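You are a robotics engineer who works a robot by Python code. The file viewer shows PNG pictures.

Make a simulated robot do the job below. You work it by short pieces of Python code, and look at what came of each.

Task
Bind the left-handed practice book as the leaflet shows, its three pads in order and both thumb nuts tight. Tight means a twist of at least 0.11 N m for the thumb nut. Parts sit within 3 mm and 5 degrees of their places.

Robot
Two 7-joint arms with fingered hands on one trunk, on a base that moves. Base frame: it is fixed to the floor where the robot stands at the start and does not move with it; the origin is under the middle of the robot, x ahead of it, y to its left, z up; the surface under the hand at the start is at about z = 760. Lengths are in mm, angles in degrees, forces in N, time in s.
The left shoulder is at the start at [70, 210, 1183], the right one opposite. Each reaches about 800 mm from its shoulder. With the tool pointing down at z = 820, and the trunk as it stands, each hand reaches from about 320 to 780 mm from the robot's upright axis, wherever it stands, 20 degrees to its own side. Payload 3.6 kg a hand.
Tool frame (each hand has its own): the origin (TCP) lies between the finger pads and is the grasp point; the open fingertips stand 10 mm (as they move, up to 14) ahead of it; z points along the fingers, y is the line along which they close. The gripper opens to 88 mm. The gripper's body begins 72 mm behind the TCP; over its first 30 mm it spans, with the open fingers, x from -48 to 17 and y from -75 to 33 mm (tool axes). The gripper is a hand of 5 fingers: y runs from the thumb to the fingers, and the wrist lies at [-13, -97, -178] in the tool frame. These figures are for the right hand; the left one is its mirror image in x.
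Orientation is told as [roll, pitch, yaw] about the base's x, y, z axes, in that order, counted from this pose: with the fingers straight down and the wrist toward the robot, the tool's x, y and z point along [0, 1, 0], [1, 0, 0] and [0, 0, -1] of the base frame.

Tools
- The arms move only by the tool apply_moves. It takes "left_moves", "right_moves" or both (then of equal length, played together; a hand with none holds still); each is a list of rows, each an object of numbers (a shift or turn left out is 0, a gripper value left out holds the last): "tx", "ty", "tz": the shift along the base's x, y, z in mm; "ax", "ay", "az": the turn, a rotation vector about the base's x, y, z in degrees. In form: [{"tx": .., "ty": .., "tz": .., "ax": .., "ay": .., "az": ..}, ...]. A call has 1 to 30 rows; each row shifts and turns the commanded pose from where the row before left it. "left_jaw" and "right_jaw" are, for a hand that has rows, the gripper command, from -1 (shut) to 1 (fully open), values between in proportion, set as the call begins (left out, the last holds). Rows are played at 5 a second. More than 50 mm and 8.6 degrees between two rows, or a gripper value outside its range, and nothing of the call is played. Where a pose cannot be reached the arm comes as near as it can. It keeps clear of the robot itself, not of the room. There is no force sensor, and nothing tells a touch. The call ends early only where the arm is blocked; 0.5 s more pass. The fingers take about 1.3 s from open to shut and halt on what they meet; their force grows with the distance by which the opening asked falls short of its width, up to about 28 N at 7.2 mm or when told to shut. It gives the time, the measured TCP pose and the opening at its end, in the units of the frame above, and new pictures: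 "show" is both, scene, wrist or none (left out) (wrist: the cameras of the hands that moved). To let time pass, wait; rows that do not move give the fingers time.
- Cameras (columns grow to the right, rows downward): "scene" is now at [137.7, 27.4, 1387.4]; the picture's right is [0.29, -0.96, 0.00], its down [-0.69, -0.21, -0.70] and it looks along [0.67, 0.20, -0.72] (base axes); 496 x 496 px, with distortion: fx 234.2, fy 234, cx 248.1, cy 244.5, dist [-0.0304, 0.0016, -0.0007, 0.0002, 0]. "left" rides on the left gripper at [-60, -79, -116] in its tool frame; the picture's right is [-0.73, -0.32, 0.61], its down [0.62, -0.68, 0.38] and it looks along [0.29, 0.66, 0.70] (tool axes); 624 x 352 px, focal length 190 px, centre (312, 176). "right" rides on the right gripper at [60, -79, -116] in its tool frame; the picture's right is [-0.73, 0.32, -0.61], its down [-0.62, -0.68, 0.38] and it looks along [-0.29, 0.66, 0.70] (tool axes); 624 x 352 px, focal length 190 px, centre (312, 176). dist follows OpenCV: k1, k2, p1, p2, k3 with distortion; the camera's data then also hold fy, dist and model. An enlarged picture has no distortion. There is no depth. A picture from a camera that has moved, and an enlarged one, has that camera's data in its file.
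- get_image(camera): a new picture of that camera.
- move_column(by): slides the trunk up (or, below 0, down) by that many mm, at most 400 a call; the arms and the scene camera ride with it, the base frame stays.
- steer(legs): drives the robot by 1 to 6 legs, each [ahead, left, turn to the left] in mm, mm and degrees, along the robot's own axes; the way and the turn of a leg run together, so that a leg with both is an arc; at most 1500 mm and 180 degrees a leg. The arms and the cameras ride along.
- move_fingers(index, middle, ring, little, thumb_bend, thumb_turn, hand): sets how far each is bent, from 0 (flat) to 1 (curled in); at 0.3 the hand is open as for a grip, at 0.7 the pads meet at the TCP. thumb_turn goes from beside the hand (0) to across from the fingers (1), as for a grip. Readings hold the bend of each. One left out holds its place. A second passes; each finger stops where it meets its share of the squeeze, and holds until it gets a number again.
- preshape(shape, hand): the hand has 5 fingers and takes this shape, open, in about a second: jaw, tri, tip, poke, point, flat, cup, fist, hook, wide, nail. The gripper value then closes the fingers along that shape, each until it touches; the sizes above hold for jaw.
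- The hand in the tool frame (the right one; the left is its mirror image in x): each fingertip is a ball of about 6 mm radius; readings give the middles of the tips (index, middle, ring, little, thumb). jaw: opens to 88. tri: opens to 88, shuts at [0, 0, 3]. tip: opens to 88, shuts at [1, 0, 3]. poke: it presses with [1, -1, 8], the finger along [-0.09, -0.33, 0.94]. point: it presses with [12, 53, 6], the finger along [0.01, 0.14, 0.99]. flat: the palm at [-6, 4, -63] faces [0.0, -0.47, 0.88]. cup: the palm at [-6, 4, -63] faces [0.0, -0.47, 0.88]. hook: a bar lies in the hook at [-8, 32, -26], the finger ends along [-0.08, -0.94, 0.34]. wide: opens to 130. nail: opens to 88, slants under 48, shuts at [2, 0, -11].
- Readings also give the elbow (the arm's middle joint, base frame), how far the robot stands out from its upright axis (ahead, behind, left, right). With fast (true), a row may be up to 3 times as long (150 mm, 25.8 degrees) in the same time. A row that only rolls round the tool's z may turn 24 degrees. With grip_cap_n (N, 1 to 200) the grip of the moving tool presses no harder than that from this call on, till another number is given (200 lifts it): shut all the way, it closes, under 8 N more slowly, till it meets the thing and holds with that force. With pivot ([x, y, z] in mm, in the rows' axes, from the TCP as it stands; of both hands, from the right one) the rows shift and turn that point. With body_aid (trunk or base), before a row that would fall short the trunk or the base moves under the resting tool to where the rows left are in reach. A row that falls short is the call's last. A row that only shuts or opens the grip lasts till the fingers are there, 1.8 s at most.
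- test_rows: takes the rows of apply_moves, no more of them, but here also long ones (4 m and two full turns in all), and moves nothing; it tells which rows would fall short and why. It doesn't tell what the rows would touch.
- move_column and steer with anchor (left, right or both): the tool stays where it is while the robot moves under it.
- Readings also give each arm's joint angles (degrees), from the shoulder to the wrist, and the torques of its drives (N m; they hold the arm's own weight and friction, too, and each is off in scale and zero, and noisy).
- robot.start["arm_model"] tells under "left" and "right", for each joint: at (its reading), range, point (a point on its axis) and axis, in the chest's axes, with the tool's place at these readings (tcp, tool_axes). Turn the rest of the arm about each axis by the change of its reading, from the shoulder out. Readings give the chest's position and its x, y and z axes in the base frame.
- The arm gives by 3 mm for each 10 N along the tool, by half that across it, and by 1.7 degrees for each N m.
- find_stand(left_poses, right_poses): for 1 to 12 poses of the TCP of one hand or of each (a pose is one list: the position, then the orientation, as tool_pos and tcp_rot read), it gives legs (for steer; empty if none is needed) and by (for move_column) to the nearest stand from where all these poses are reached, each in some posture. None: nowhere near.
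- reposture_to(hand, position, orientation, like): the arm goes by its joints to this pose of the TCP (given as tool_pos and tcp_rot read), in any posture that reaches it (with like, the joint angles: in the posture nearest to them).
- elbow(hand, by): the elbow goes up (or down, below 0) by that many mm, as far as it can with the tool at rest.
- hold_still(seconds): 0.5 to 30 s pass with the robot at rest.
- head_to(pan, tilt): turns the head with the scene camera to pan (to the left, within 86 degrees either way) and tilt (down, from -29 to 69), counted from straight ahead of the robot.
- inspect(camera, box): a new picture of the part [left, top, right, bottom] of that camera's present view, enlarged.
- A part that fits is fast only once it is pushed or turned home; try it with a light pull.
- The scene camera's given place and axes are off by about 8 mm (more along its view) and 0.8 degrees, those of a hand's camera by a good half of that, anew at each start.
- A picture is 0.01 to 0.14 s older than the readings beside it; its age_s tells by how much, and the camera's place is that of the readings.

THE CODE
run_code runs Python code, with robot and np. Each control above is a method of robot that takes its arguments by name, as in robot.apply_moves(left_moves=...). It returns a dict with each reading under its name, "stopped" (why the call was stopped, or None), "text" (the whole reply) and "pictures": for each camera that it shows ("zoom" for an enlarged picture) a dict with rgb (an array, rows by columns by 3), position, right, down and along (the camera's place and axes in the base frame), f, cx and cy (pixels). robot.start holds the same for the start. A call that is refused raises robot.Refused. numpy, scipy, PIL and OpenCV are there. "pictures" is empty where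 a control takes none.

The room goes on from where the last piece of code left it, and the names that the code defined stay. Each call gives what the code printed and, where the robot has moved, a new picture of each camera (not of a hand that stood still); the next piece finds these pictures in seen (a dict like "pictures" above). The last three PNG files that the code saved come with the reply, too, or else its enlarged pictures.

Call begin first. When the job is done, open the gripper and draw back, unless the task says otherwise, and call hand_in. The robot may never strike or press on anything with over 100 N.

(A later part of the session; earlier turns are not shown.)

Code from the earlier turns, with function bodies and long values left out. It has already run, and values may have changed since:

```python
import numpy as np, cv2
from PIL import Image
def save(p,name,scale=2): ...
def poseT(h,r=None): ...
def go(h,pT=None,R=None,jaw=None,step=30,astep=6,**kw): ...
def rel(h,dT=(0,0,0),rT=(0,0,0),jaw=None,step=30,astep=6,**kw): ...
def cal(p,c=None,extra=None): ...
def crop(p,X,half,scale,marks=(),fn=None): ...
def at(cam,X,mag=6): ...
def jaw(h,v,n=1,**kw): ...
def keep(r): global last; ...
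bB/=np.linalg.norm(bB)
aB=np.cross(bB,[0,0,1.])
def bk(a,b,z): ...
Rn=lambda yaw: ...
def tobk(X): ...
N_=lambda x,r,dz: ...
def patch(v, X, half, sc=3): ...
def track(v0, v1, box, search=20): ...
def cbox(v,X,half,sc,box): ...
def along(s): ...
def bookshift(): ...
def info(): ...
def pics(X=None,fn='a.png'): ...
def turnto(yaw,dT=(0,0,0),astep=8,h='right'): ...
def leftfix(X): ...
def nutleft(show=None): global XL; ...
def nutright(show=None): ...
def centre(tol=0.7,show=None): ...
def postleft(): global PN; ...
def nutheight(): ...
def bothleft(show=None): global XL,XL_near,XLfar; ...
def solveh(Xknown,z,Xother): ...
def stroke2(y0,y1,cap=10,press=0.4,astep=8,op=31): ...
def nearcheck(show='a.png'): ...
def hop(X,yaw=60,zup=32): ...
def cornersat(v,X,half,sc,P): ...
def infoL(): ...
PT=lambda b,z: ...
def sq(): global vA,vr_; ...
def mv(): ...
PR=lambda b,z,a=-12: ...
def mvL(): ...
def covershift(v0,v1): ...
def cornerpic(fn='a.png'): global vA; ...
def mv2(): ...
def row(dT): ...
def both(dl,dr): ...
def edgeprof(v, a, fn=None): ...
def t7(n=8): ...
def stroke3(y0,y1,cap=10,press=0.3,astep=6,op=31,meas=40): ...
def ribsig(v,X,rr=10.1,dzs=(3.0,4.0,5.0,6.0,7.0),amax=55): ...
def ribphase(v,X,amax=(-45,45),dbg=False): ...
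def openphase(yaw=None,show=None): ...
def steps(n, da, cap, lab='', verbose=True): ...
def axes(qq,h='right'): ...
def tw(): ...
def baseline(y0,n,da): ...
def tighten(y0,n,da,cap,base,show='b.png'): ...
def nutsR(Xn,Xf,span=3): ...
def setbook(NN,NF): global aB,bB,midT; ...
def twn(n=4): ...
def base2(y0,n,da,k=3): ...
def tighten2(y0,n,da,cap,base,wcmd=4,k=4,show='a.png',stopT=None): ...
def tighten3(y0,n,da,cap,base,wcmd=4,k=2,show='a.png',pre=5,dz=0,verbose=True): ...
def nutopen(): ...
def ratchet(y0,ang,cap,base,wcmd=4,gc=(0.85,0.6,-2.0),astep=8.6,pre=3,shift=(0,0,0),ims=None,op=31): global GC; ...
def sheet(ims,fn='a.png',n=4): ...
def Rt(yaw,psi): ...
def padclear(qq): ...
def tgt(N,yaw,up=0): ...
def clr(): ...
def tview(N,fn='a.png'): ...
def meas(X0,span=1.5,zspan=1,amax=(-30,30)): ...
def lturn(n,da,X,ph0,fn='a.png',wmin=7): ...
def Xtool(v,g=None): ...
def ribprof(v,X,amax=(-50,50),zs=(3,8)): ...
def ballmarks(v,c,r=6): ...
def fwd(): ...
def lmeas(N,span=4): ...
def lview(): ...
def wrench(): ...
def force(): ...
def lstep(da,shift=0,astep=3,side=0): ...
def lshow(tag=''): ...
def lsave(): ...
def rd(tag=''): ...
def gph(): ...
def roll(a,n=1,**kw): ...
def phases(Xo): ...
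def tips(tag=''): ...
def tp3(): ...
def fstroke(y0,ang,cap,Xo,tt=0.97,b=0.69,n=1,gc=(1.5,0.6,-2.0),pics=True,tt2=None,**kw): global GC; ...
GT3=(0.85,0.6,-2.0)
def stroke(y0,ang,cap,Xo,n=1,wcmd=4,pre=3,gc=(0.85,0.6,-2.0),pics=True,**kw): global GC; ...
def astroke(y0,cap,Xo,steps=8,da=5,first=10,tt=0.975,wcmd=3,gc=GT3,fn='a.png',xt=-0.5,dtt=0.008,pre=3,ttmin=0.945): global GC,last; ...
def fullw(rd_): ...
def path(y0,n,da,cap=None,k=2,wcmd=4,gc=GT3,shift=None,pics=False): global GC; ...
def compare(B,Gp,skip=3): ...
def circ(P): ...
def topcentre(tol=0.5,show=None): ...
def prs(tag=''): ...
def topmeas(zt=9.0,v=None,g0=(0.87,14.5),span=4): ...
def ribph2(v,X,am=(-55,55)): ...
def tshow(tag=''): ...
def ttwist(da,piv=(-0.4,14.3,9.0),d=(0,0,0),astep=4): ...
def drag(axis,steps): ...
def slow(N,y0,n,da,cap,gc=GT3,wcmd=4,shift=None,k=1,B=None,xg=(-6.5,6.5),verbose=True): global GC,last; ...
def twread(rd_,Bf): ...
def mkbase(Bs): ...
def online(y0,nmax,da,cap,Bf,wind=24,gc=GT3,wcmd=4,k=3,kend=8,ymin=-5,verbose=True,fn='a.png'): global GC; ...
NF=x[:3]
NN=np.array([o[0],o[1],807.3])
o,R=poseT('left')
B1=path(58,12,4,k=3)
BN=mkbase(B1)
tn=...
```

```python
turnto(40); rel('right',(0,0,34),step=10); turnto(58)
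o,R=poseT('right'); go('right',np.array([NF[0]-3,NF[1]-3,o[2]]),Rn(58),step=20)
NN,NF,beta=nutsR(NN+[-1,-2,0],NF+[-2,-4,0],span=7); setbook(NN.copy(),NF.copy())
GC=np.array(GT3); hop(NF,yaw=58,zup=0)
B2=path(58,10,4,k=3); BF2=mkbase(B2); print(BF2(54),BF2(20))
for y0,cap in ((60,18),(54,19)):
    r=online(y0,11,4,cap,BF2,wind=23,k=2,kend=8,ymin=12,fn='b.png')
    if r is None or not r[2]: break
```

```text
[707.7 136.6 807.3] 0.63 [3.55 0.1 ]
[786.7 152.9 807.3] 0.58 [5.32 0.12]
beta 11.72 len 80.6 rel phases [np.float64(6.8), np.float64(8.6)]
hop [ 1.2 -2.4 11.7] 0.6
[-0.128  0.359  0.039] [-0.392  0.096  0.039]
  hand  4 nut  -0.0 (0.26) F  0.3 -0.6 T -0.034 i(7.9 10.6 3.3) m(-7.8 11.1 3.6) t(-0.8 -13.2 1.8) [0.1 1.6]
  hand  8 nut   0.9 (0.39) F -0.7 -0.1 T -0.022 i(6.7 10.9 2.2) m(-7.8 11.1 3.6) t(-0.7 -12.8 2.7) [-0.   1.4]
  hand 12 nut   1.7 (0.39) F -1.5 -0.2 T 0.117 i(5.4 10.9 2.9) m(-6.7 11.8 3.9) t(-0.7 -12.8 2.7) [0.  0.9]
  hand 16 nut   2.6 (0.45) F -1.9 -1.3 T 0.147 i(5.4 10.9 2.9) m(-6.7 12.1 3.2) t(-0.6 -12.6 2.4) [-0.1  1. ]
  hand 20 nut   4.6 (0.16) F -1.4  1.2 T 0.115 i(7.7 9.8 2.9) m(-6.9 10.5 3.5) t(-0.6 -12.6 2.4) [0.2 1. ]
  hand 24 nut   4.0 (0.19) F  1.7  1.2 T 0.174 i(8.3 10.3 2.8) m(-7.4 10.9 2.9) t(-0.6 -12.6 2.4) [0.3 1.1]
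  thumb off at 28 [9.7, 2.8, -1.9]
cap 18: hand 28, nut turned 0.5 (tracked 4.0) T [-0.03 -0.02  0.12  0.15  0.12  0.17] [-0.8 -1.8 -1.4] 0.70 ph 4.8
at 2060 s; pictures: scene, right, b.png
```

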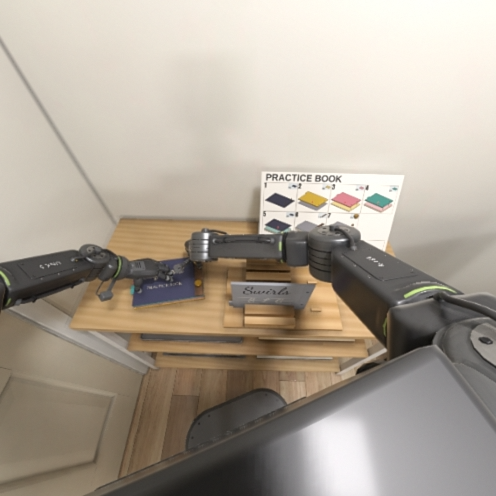

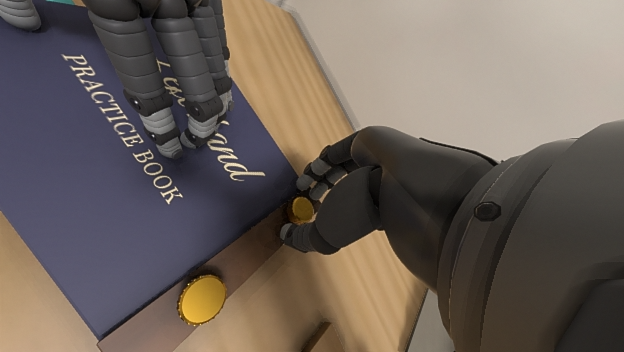

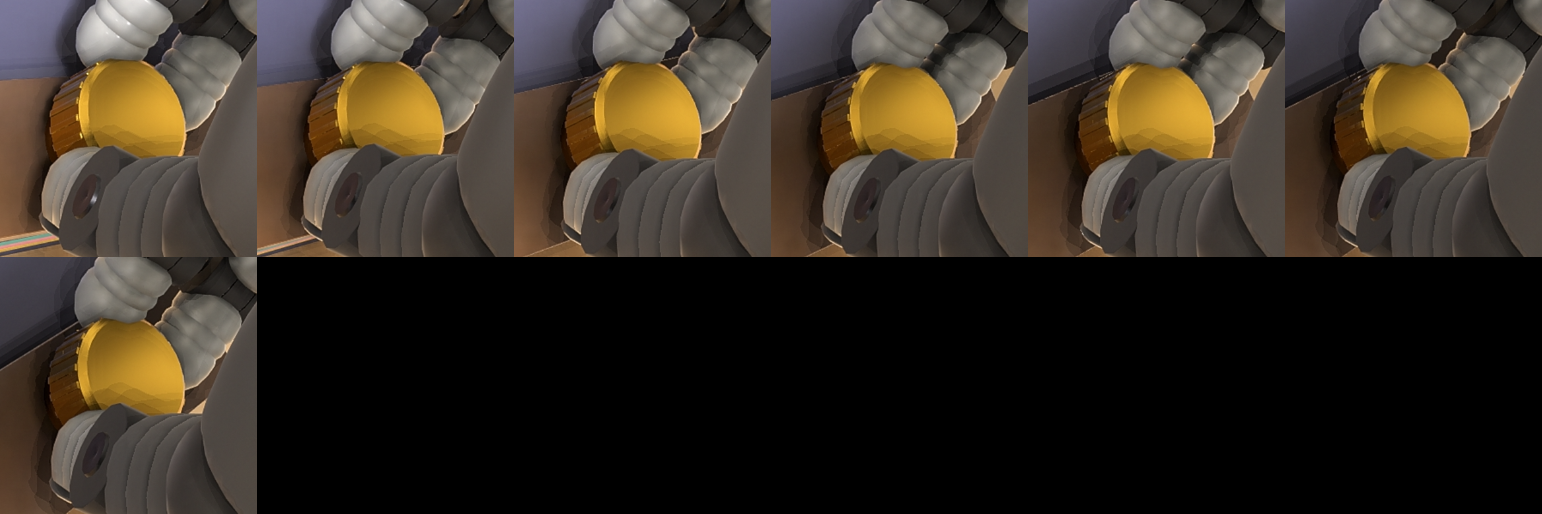

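```python
for y0,cap in ((66,19),(50,19),(57,17)):
    r=online(y0,12,4,cap,BF2,wind=23,k=2,kend=8,ymin=12,fn='a.png')
    if r is None: break
```

```text
hand  4 nut  -0.9 (0.18) F -2.3 -0.1 T 0.034 i(8.0 9.7 3.7) m(-7.9 11.9 3.0) t(0.7 -12.0 2.5) [0.1 0.5]
  hand  8 nut  -1.4 (0.25) F -5.0  0.2 T 0.078 i(8.0 9.7 3.7) m(-7.9 11.9 3.0) t(-0.3 -12.6 2.0) [-0.3  0.8]
  hand 12 nut   0.0 (0.33) F -5.3  0.1 T 0.065 i(6.9 9.2 3.7) m(-7.8 12.1 3.0) t(-0.9 -12.7 1.5) [-0.8  0.7]
  hand 16 nut  -0.3 (0.50) F -5.1  0.9 T 0.092 i(8.2 9.0 4.6) m(-7.8 12.1 3.0) t(-1.3 -13.3 1.9) [-0.9  0.9]
  hand 20 nut   1.8 (0.35) F -4.1  0.8 T 0.086 i(8.5 7.8 2.9) m(-7.8 12.1 3.0) t(-1.3 -13.3 1.9) [-0.9  0.6]
  hand 24 nut   0.5 (0.51) F -4.7  1.0 T 0.152 i(8.2 8.3 3.0) m(-7.8 12.1 3.0) t(0.6 -13.5 1.8) [-0.8  0.9]
  end twist 0.073 +- 0.020 F [ 1.2 -0. ] [1.1, -13.0, 1.5]
cap 19: hand 24, nut turned 3.5 (tracked 0.5) T [0.03 0.08 0.06 0.09 0.09 0.15] [ 1.1 -0.1 -0.7] 0.72 ph 1.6
  hand  4 nut   2.3 (0.31) F -2.0  1.4 T 0.033 i(8.6 7.9 2.6) m(-7.0 11.9 3.0) t(-0.9 -12.7 1.8) [-1.3  1.1]
  hand  8 nut   1.0 (0.16) F -3.4  2.5 T 0.127 i(8.6 7.9 2.6) m(-7.0 11.9 3.0) t(-0.9 -12.7 1.8) [-1.3  1.2]
  hand 12 nut   1.0 (0.18) F -4.3  1.3 T 0.202 i(9.7 8.8 3.0) m(-7.2 13.3 3.3) t(-0.8 -11.8 1.6) [-1.1  1.6]
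  thumb off at 16 [9.5, 1.8, -1.8]
cap 19: hand 16, nut turned 1.8 (tracked 1.0) T [0.03 0.13 0.2 ] [-1.8 -1.3  0. ] 0.69 ph 0.5
  hand  4 nut  -0.1 (0.50) F -4.2 -1.0 T 0.043 i(7.0 10.2 4.3) m(-8.9 11.1 3.4) t(-1.1 -13.1 2.7) [-1.6  0.5]
  hand  8 nut   0.5 (0.53) F -5.1 -0.8 T 0.088 i(7.5 8.5 2.3) m(-8.5 11.8 2.8) t(-1.8 -12.5 1.8) [-2.   0.6]
  hand 12 nut   1.0 (0.48) F -6.0 -1.2 T 0.150 i(8.0 9.3 3.0) m(-8.5 11.8 2.8) t(-1.8 -13.1 2.3) [-1.3  0.9]
  hand 16 nut   0.4 (0.38) F -2.2 -1.5 T 0.110 i(9.4 7.3 2.5) m(-8.5 11.8 2.8) t(-2.0 -11.7 2.0) [-1.1  1.4]
  thumb off at 20 [9.9, 0.2, -2.1]
cap 17: hand 20, nut turned 2.4 (tracked 0.4) T [0.04 0.09 0.15 0.11] [-1.2 -4.1  0.4] 0.63 ph 13.9
at 2117 s; pictures: scene, right, a.png
```

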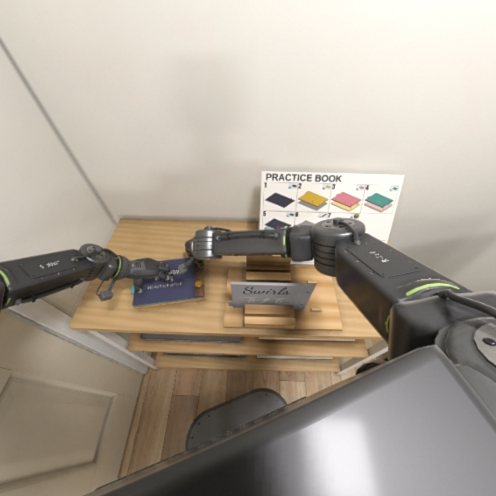

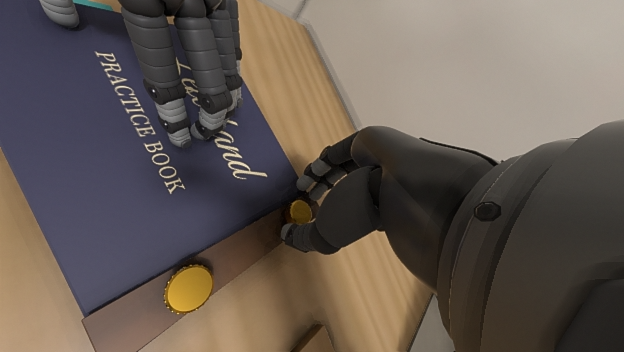

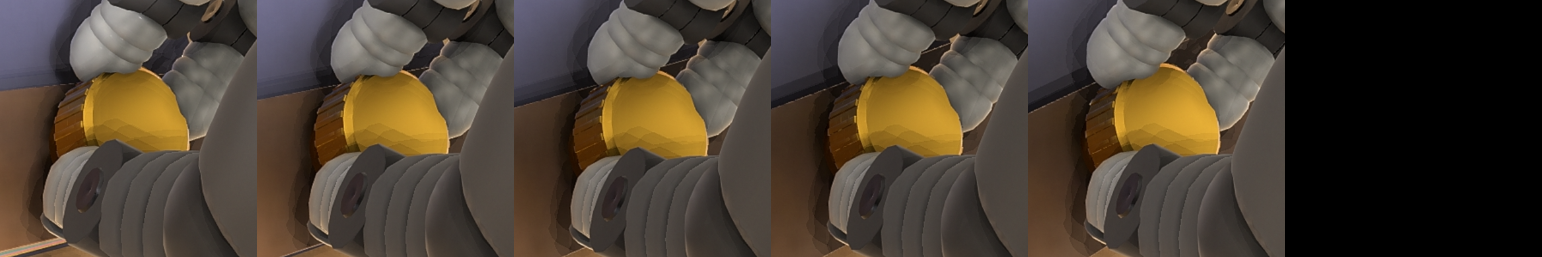

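```python
rel('right',(0,0,36),step=10); turnto(55)
rel('left',(0,0,10),step=3); rel('left',(0,0,45),step=10)
NN,NF,beta=nutsR(NN+[-2,-2,0],NF+[-3,-5,0],span=7); setbook(NN.copy(),NF.copy()); print('centre',bk(0,0,0))
save(robot.get_image(camera='left')['pictures']['left'],'b.png',2.2); save(robot.get_image(camera='right')['pictures']['right'],'c.png',2.2)
```

```text
[704.4 133.  807.3] 0.68 [1.62 0.09]
[783.8 146.7 807.3] 0.61 [14.03  0.13]
beta 9.79 len 80.6 rel phases [np.float64(6.8), np.float64(4.2)]
centre [728.328 231.49    0.   ]
at 2125 s; pictures: scene, right, left, b.png, c.png
```

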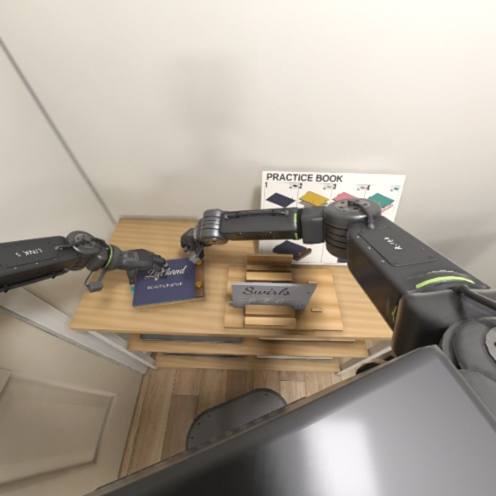

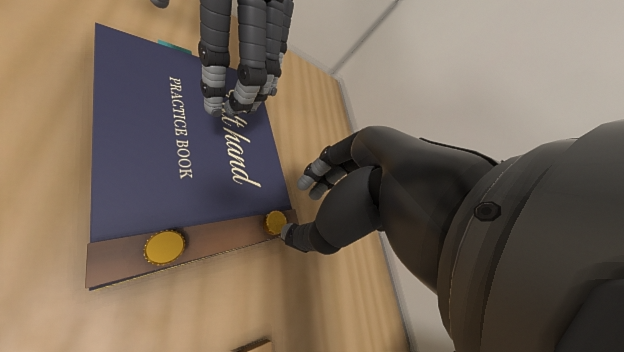

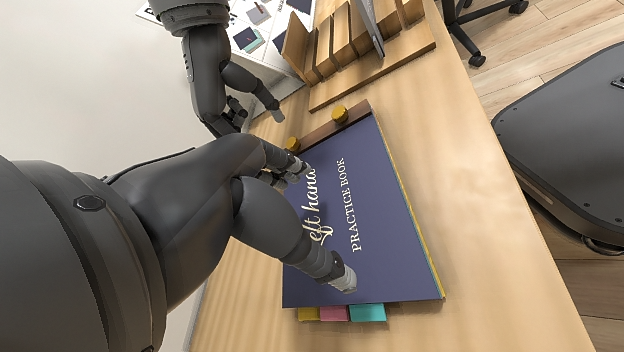

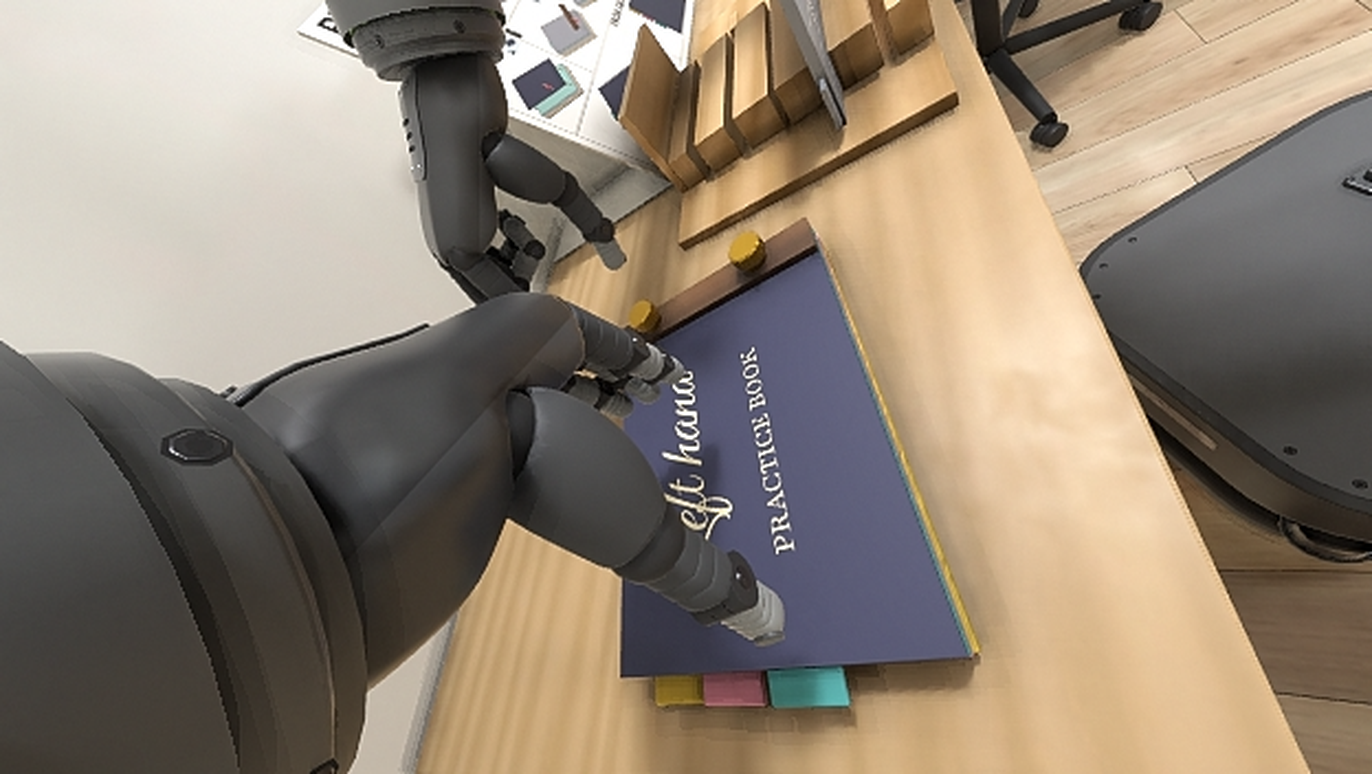

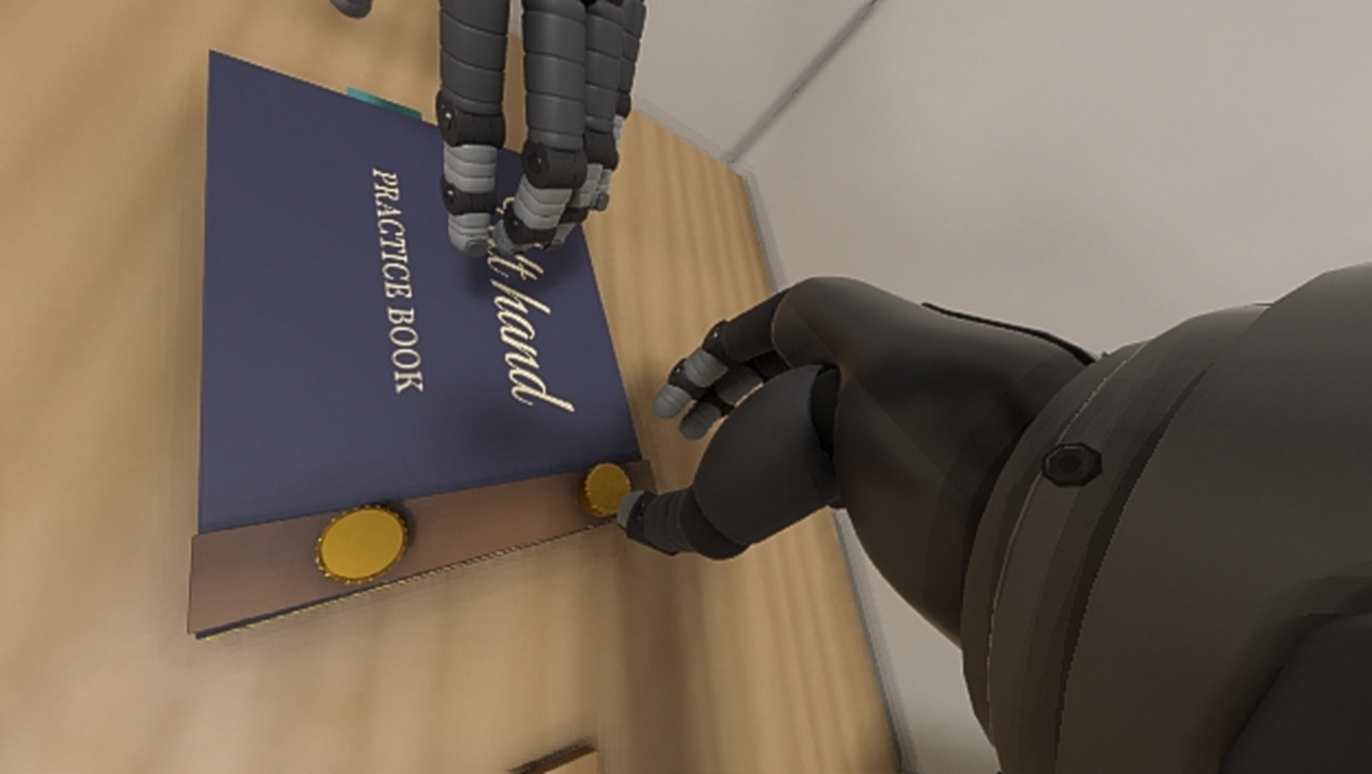

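```python
rel('left',(-50,40,0),step=15); infoL()
o,R=poseT('right'); go('right',np.array([712,128,850.]),Rn(62),step=20); clr()
cA=bk(-105,-74,772); cB=bk(105,-74,775)
vA=at('left',cA); vB=at('right',cB); print(cal(vA)['position'],cal(vB)['position'])
crop(vA,cA,150,4,[],'a.png'); crop(vB,cB,170,3.6,[],'b.png')
save(robot.get_image(camera='left')['pictures']['left'],'c.png',2.2)
```

```text
L tcp [650.6 308.7 840. ] [ -0.2  -1.  -62. ] q [  84.   38. -129.   78.  -28.   31.   90.] tq [14.01, 1.2, 5.03, 0.01, 0.25, 0.03, 0.06] el [ 398.  439. 1216.]
q [ 59.  32. -92.  96.  37. -45.  41.] clear (114, 71, 81, array([ 653., -243., 1113.]), array([ 676.,   37., 1029.]))
[561.737 350.785 956.586] [626.365  87.141 969.032]
at 2128 s; pictures: scene, right, left, a.png, b.png, c.png
```

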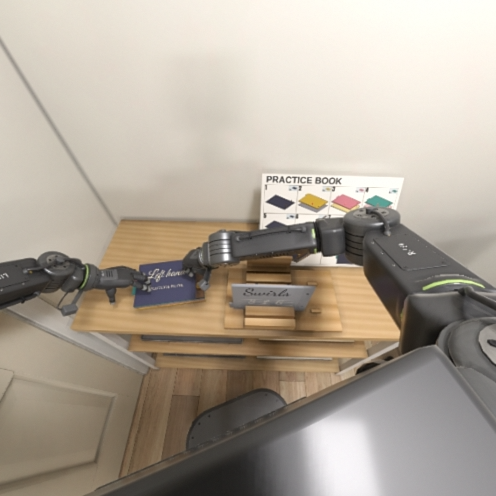

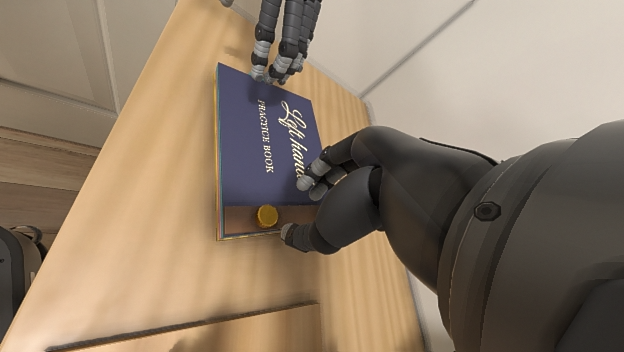

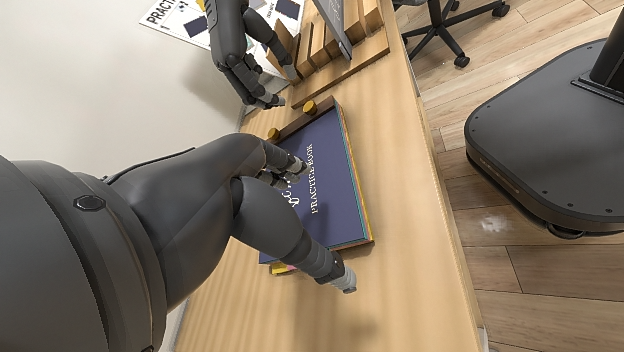

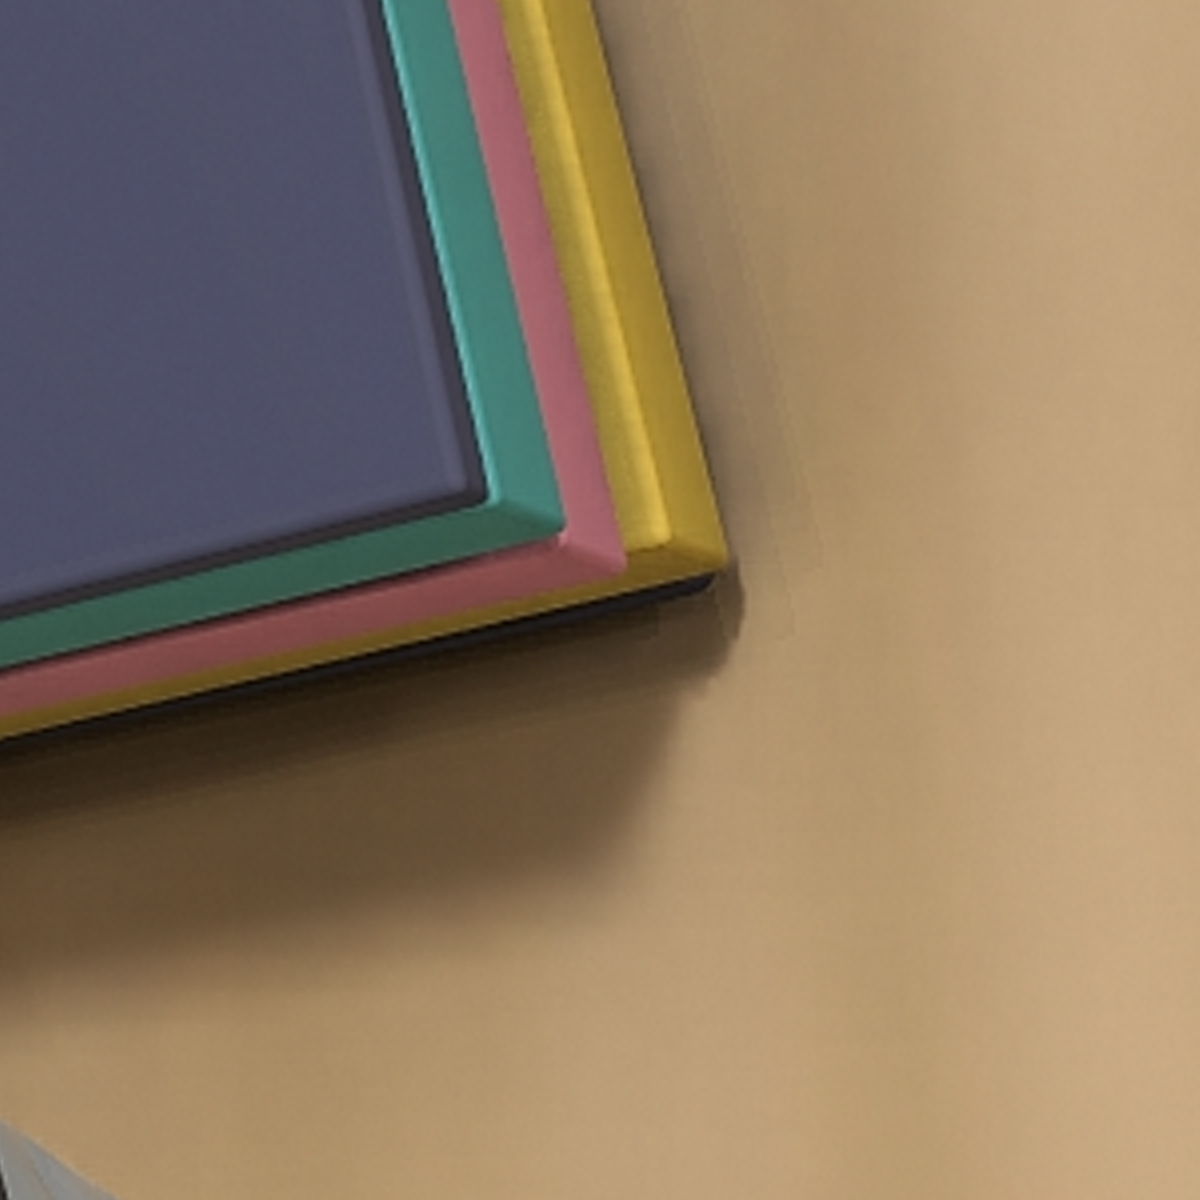

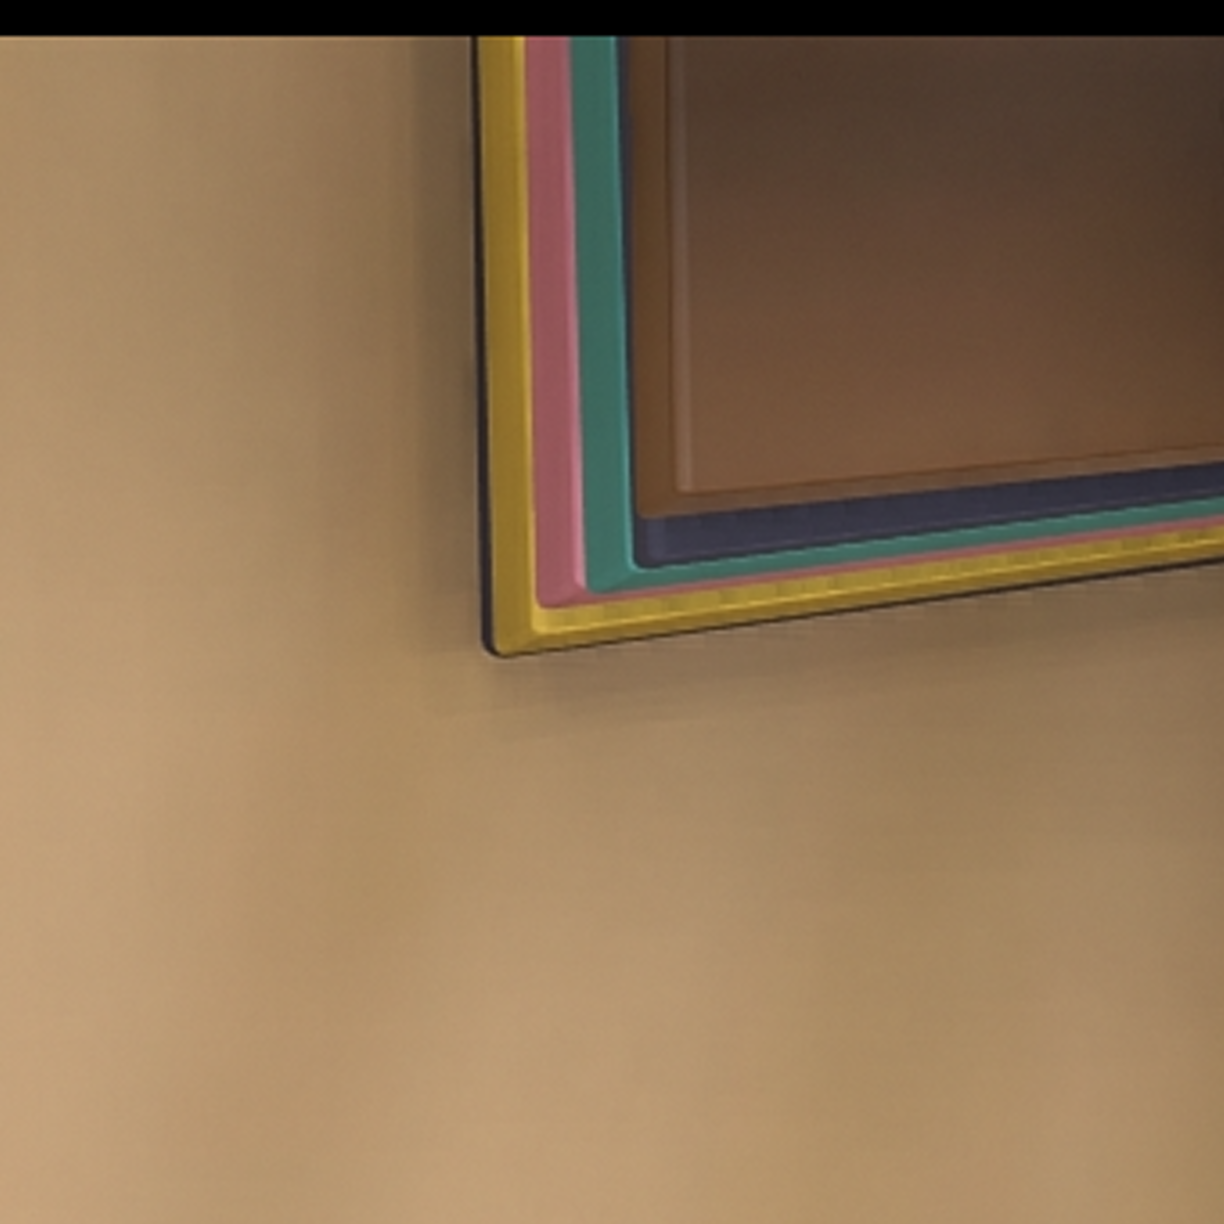

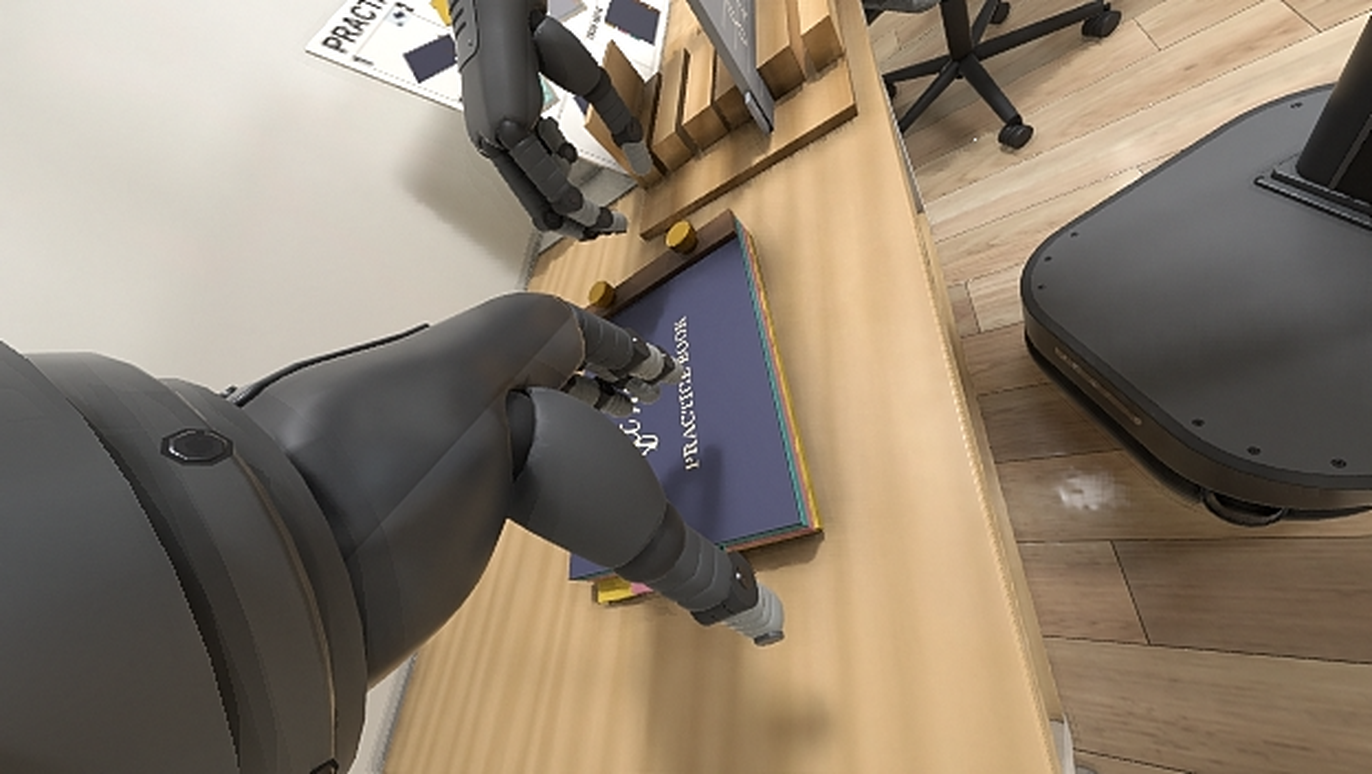

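```python
A_=cornersat(vA,cA,150,4,{'back':((716,587),761),'yel':((729,567),763.5),'pink':((629,567),769.5),'teal':((567,529),775.5),'cover':((490,497),781.5)})
B_=cornersat(vB,cB,170,3.6,{'back':((483,658),761),'yel':((493,654),763.5),'pink':((537,607),769.5),'teal':((585,594),775.5),'cover':((636,569),781.5),'strip':((638,520),785)})
for k in B_:
    if k in A_:
        dA=A_[k]-A_['back']; dB=B_[k]-B_['back']; rot=(dB[1]-dA[1])/210
        print(k,'A',np.round(dA,1),'B',np.round(dB,1),'rot %.2f'%np.degrees(rot),'centre',np.round((dA+dB)/2+[-rot*74,0],1))
    else: print(k,np.round(B_[k]-B_['back'],1))
print(A_['back'],B_['back'])
```

```text
back A [0. 0.] B [0. 0.] rot 0.00 centre [0. 0.]
yel A [ 0.1 -1.6] B [ 0.1 -0.2] rot 0.39 centre [-0.4 -0.9]
pink A [-0.4  0.3] B [-1.   0.2] rot -0.05 centre [-0.6  0.3]
teal A [0.2 0.3] B [-0.7  0.6] rot 0.08 centre [-0.3  0.4]
cover A [0.6 0.7] B [-0.8  1. ] rot 0.07 centre [-0.2  0.9]
strip [-2.3  0.2]
[-103.061  -74.908] [104.836 -75.729]
at 2128 s; pictures: none, as the robot has not moved
```

```python
Xs=bk(93,-52,795); vS=at('right',Xs,5); NN2,NF2,beta2=nutsR(NN,NF,span=3)
marks=[np.array([bk(a,b,792) for b in np.arange(-75,0,1.5)]) for a in (82,104)]+[np.array([bk(a,-75,792) for a in np.arange(82,104,1.5)])]
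crop(vS,Xs,170,3.4,marks,'a.png')
v1=at('left',NN-[0,0,8]); v2=at('left',NF-[0,0,8])
Image.fromarray(np.hstack([crop(v1,NN-[0,0,8],100,3.5),crop(v2,NF-[0,0,8],100,3.5)])).save('b.png'); print(tobk(NN2),tobk(NF2))
```

```text
[703.  134.1 807.3] 0.62 [1.9  0.12]
[782.2 149.7 807.3] 0.08 [8.2 0. ]
beta 11.14 len 80.8 rel phases [np.float64(5.8), np.float64(12.1)]
[ 91.698 -41.543 807.3  ] [ 89.782  39.217 807.3  ]
at 2128 s; pictures: a.png, b.png
```

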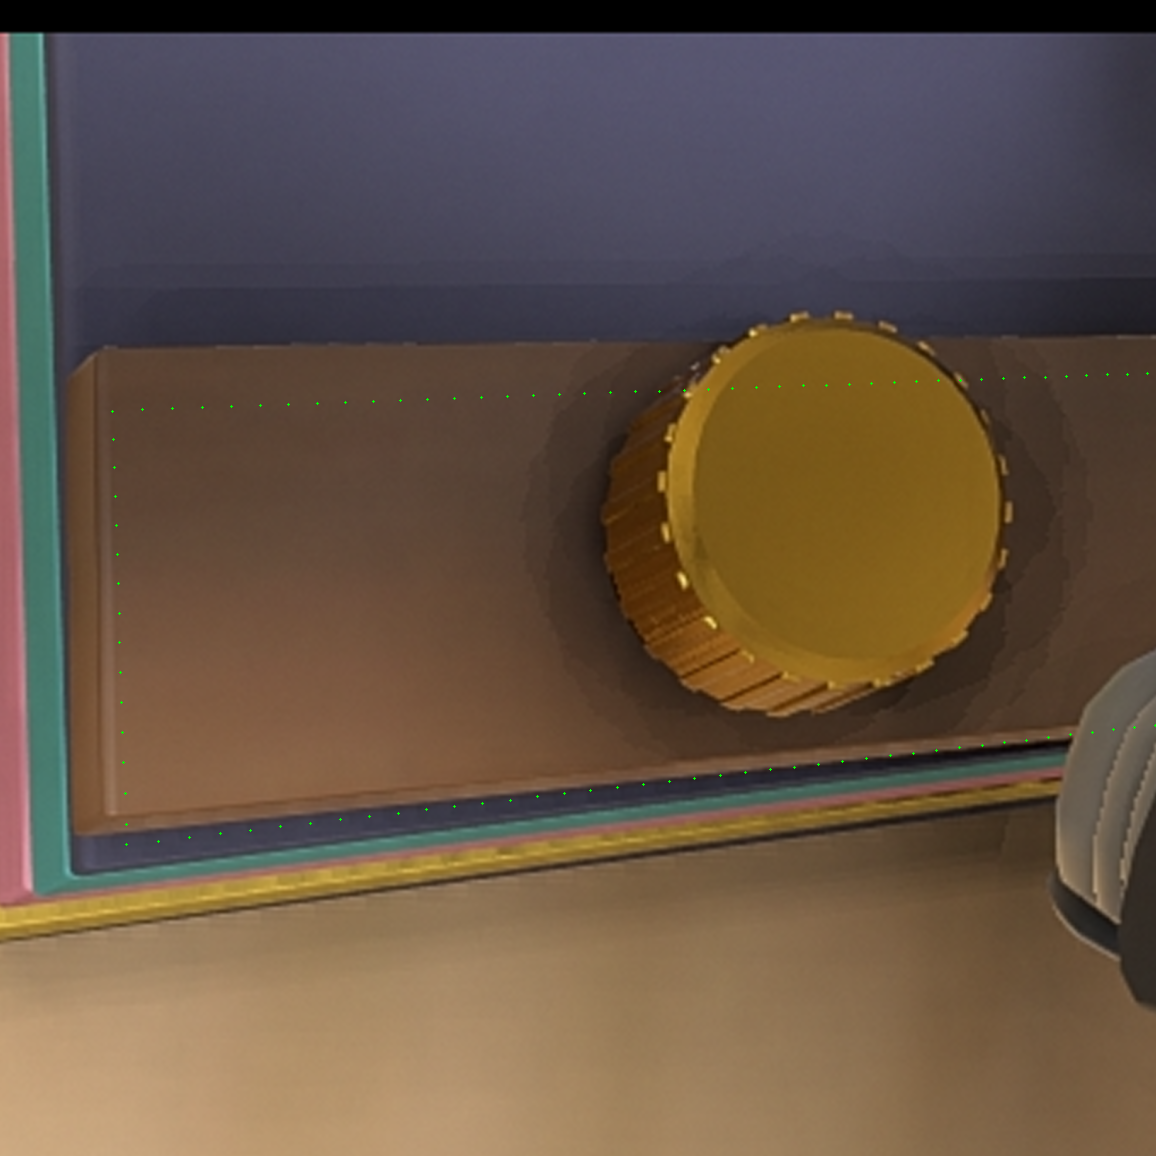

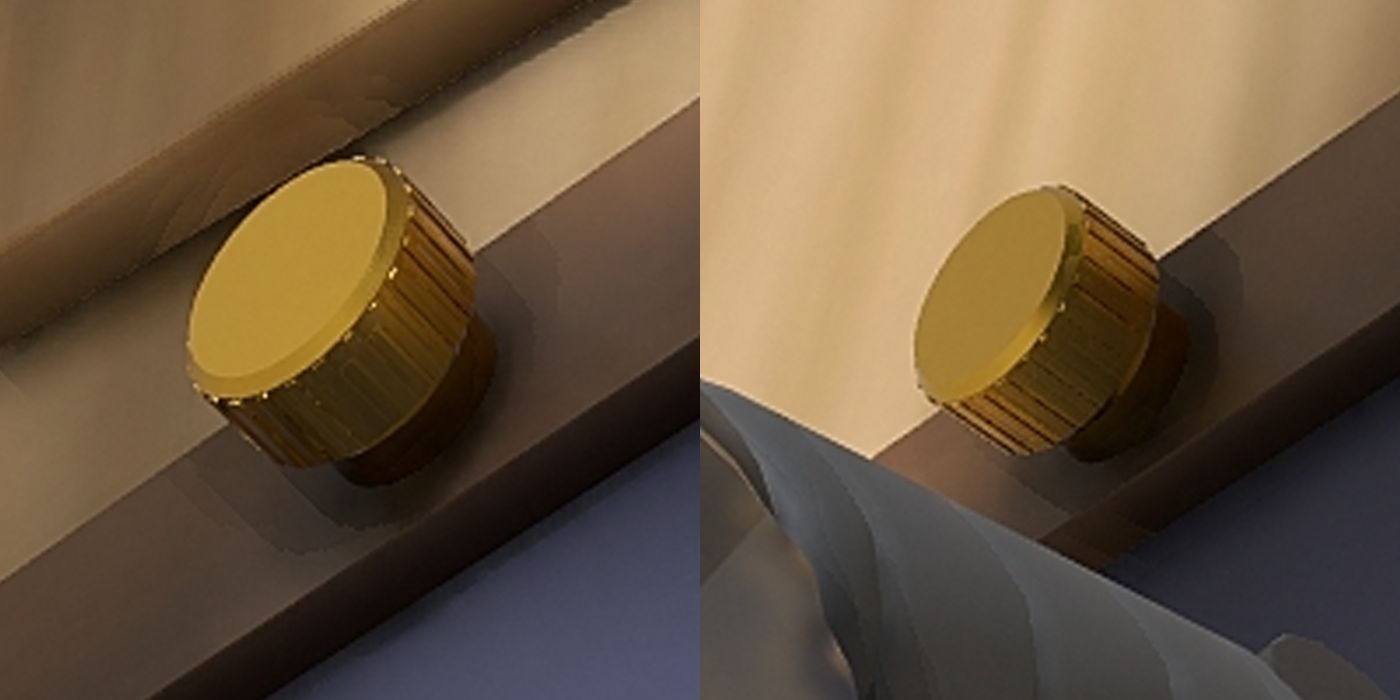

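```python
rel('right',(0,0,120),step=20); jaw('right',1,n=4,grip_cap_n=200); rel('right',(-70,-110,30),step=20); info()
rel('left',(-10,15,110),step=20); jaw('left',1,n=2); infoL()
keep(robot.hold_still(seconds=2))
r=robot.inspect(camera='scene',box=[100,160,420,350]); save(r['pictures']['zoom'],'c.png',2)
save(robot.get_image(camera='left')['pictures']['left'],'a.png',2.2)
save(robot.start['pictures']['scene'],'b.png',2)
```

```text
tcp [ 642.2   17.1 1000.4] [-0.1  0.2 61.9] w 81.4 q [ 71.  58. -87. 138.  48. -62.  47.] tq [10.23, 1.26, 4.72, 1.87, -0.22, 0.2, 0.06] el [ 638. -365. 1190.]
L tcp [642.5 325.  950.4] [ -0.2  -1.  -62. ] q [  98.   48. -126.   91.  -41.   39.  106.] tq [12.47, -0.53, 6.15, -0.41, 0.35, -0.08, -0.02] el [ 352.  465. 1272.]
at 2142 s; pictures: scene, right, left, c.png, a.png, b.png
```

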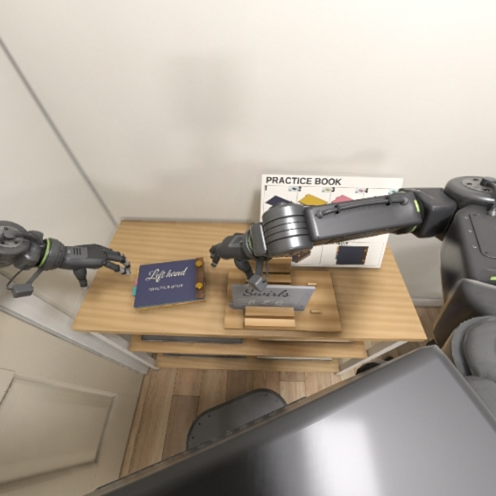

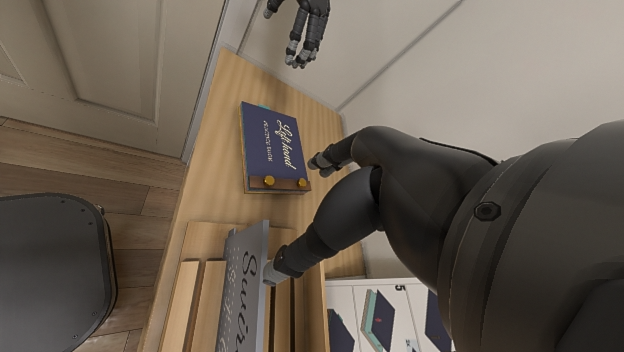

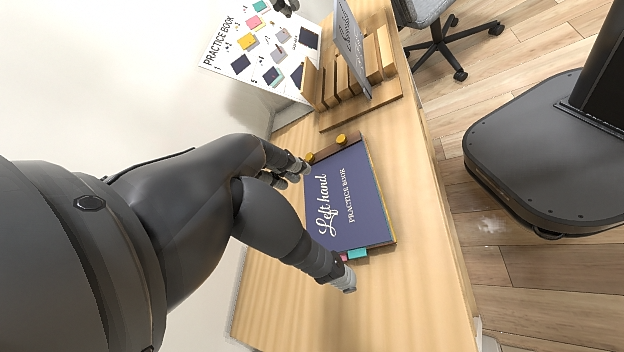

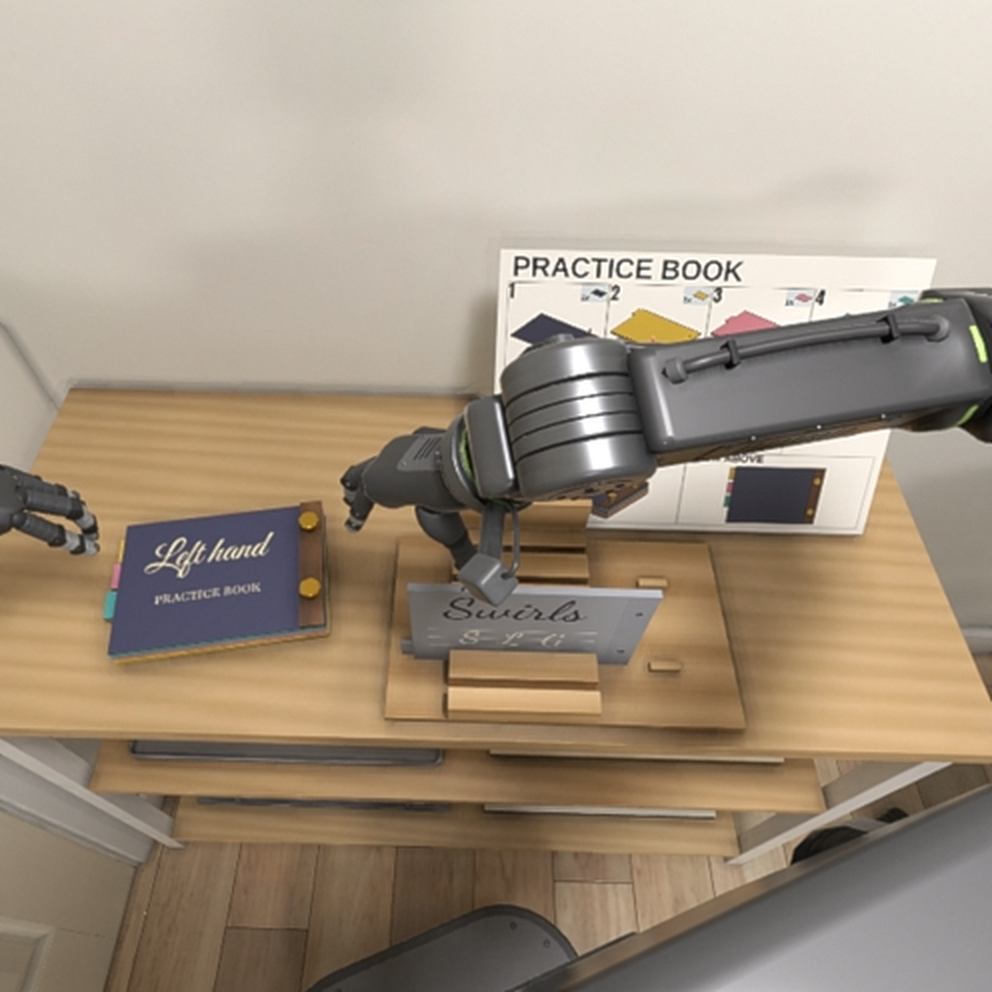

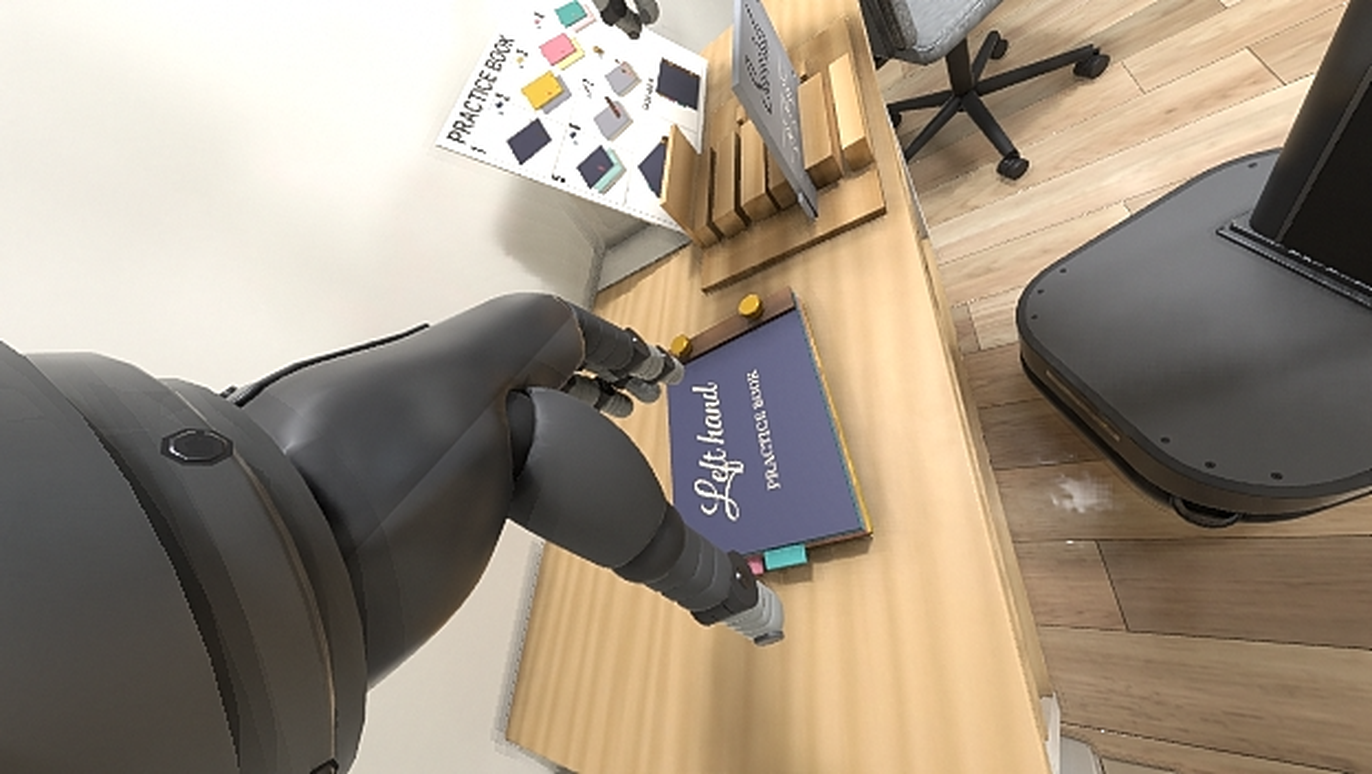

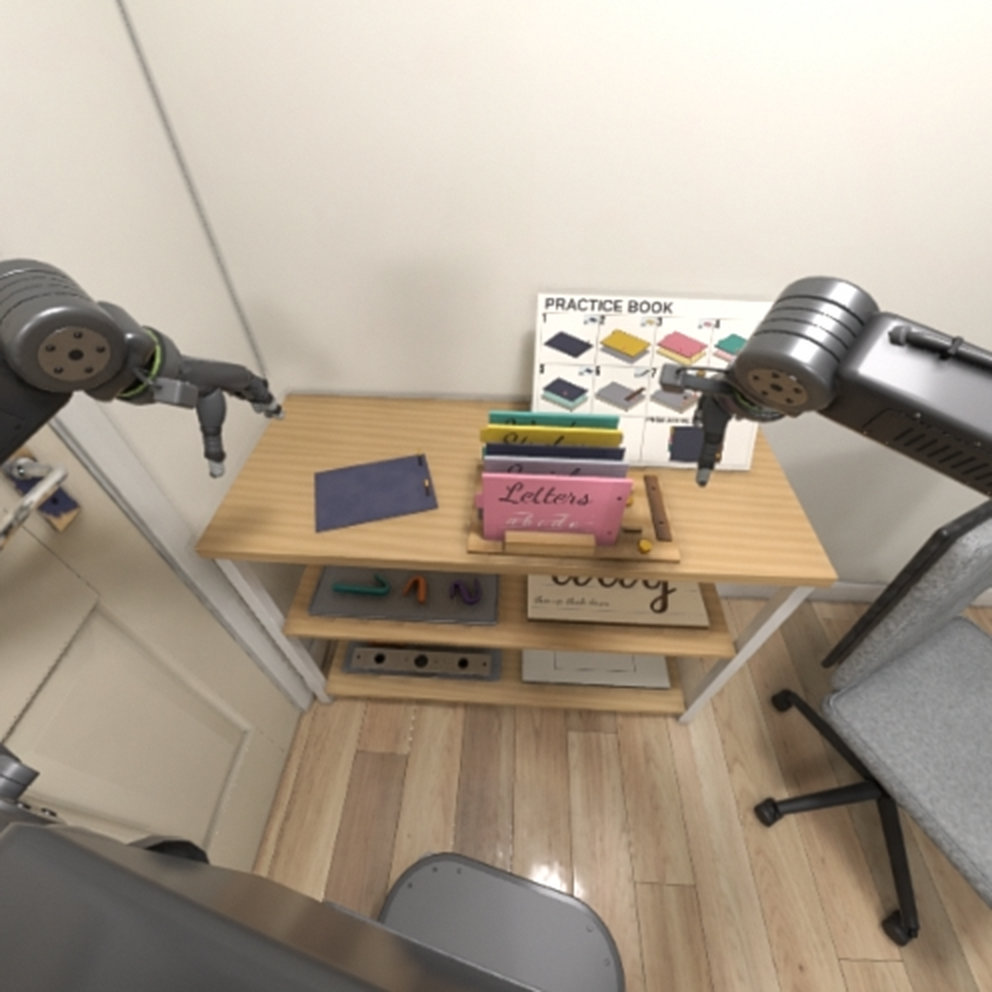

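Request:
hand_in()

```text
Handed in.
```

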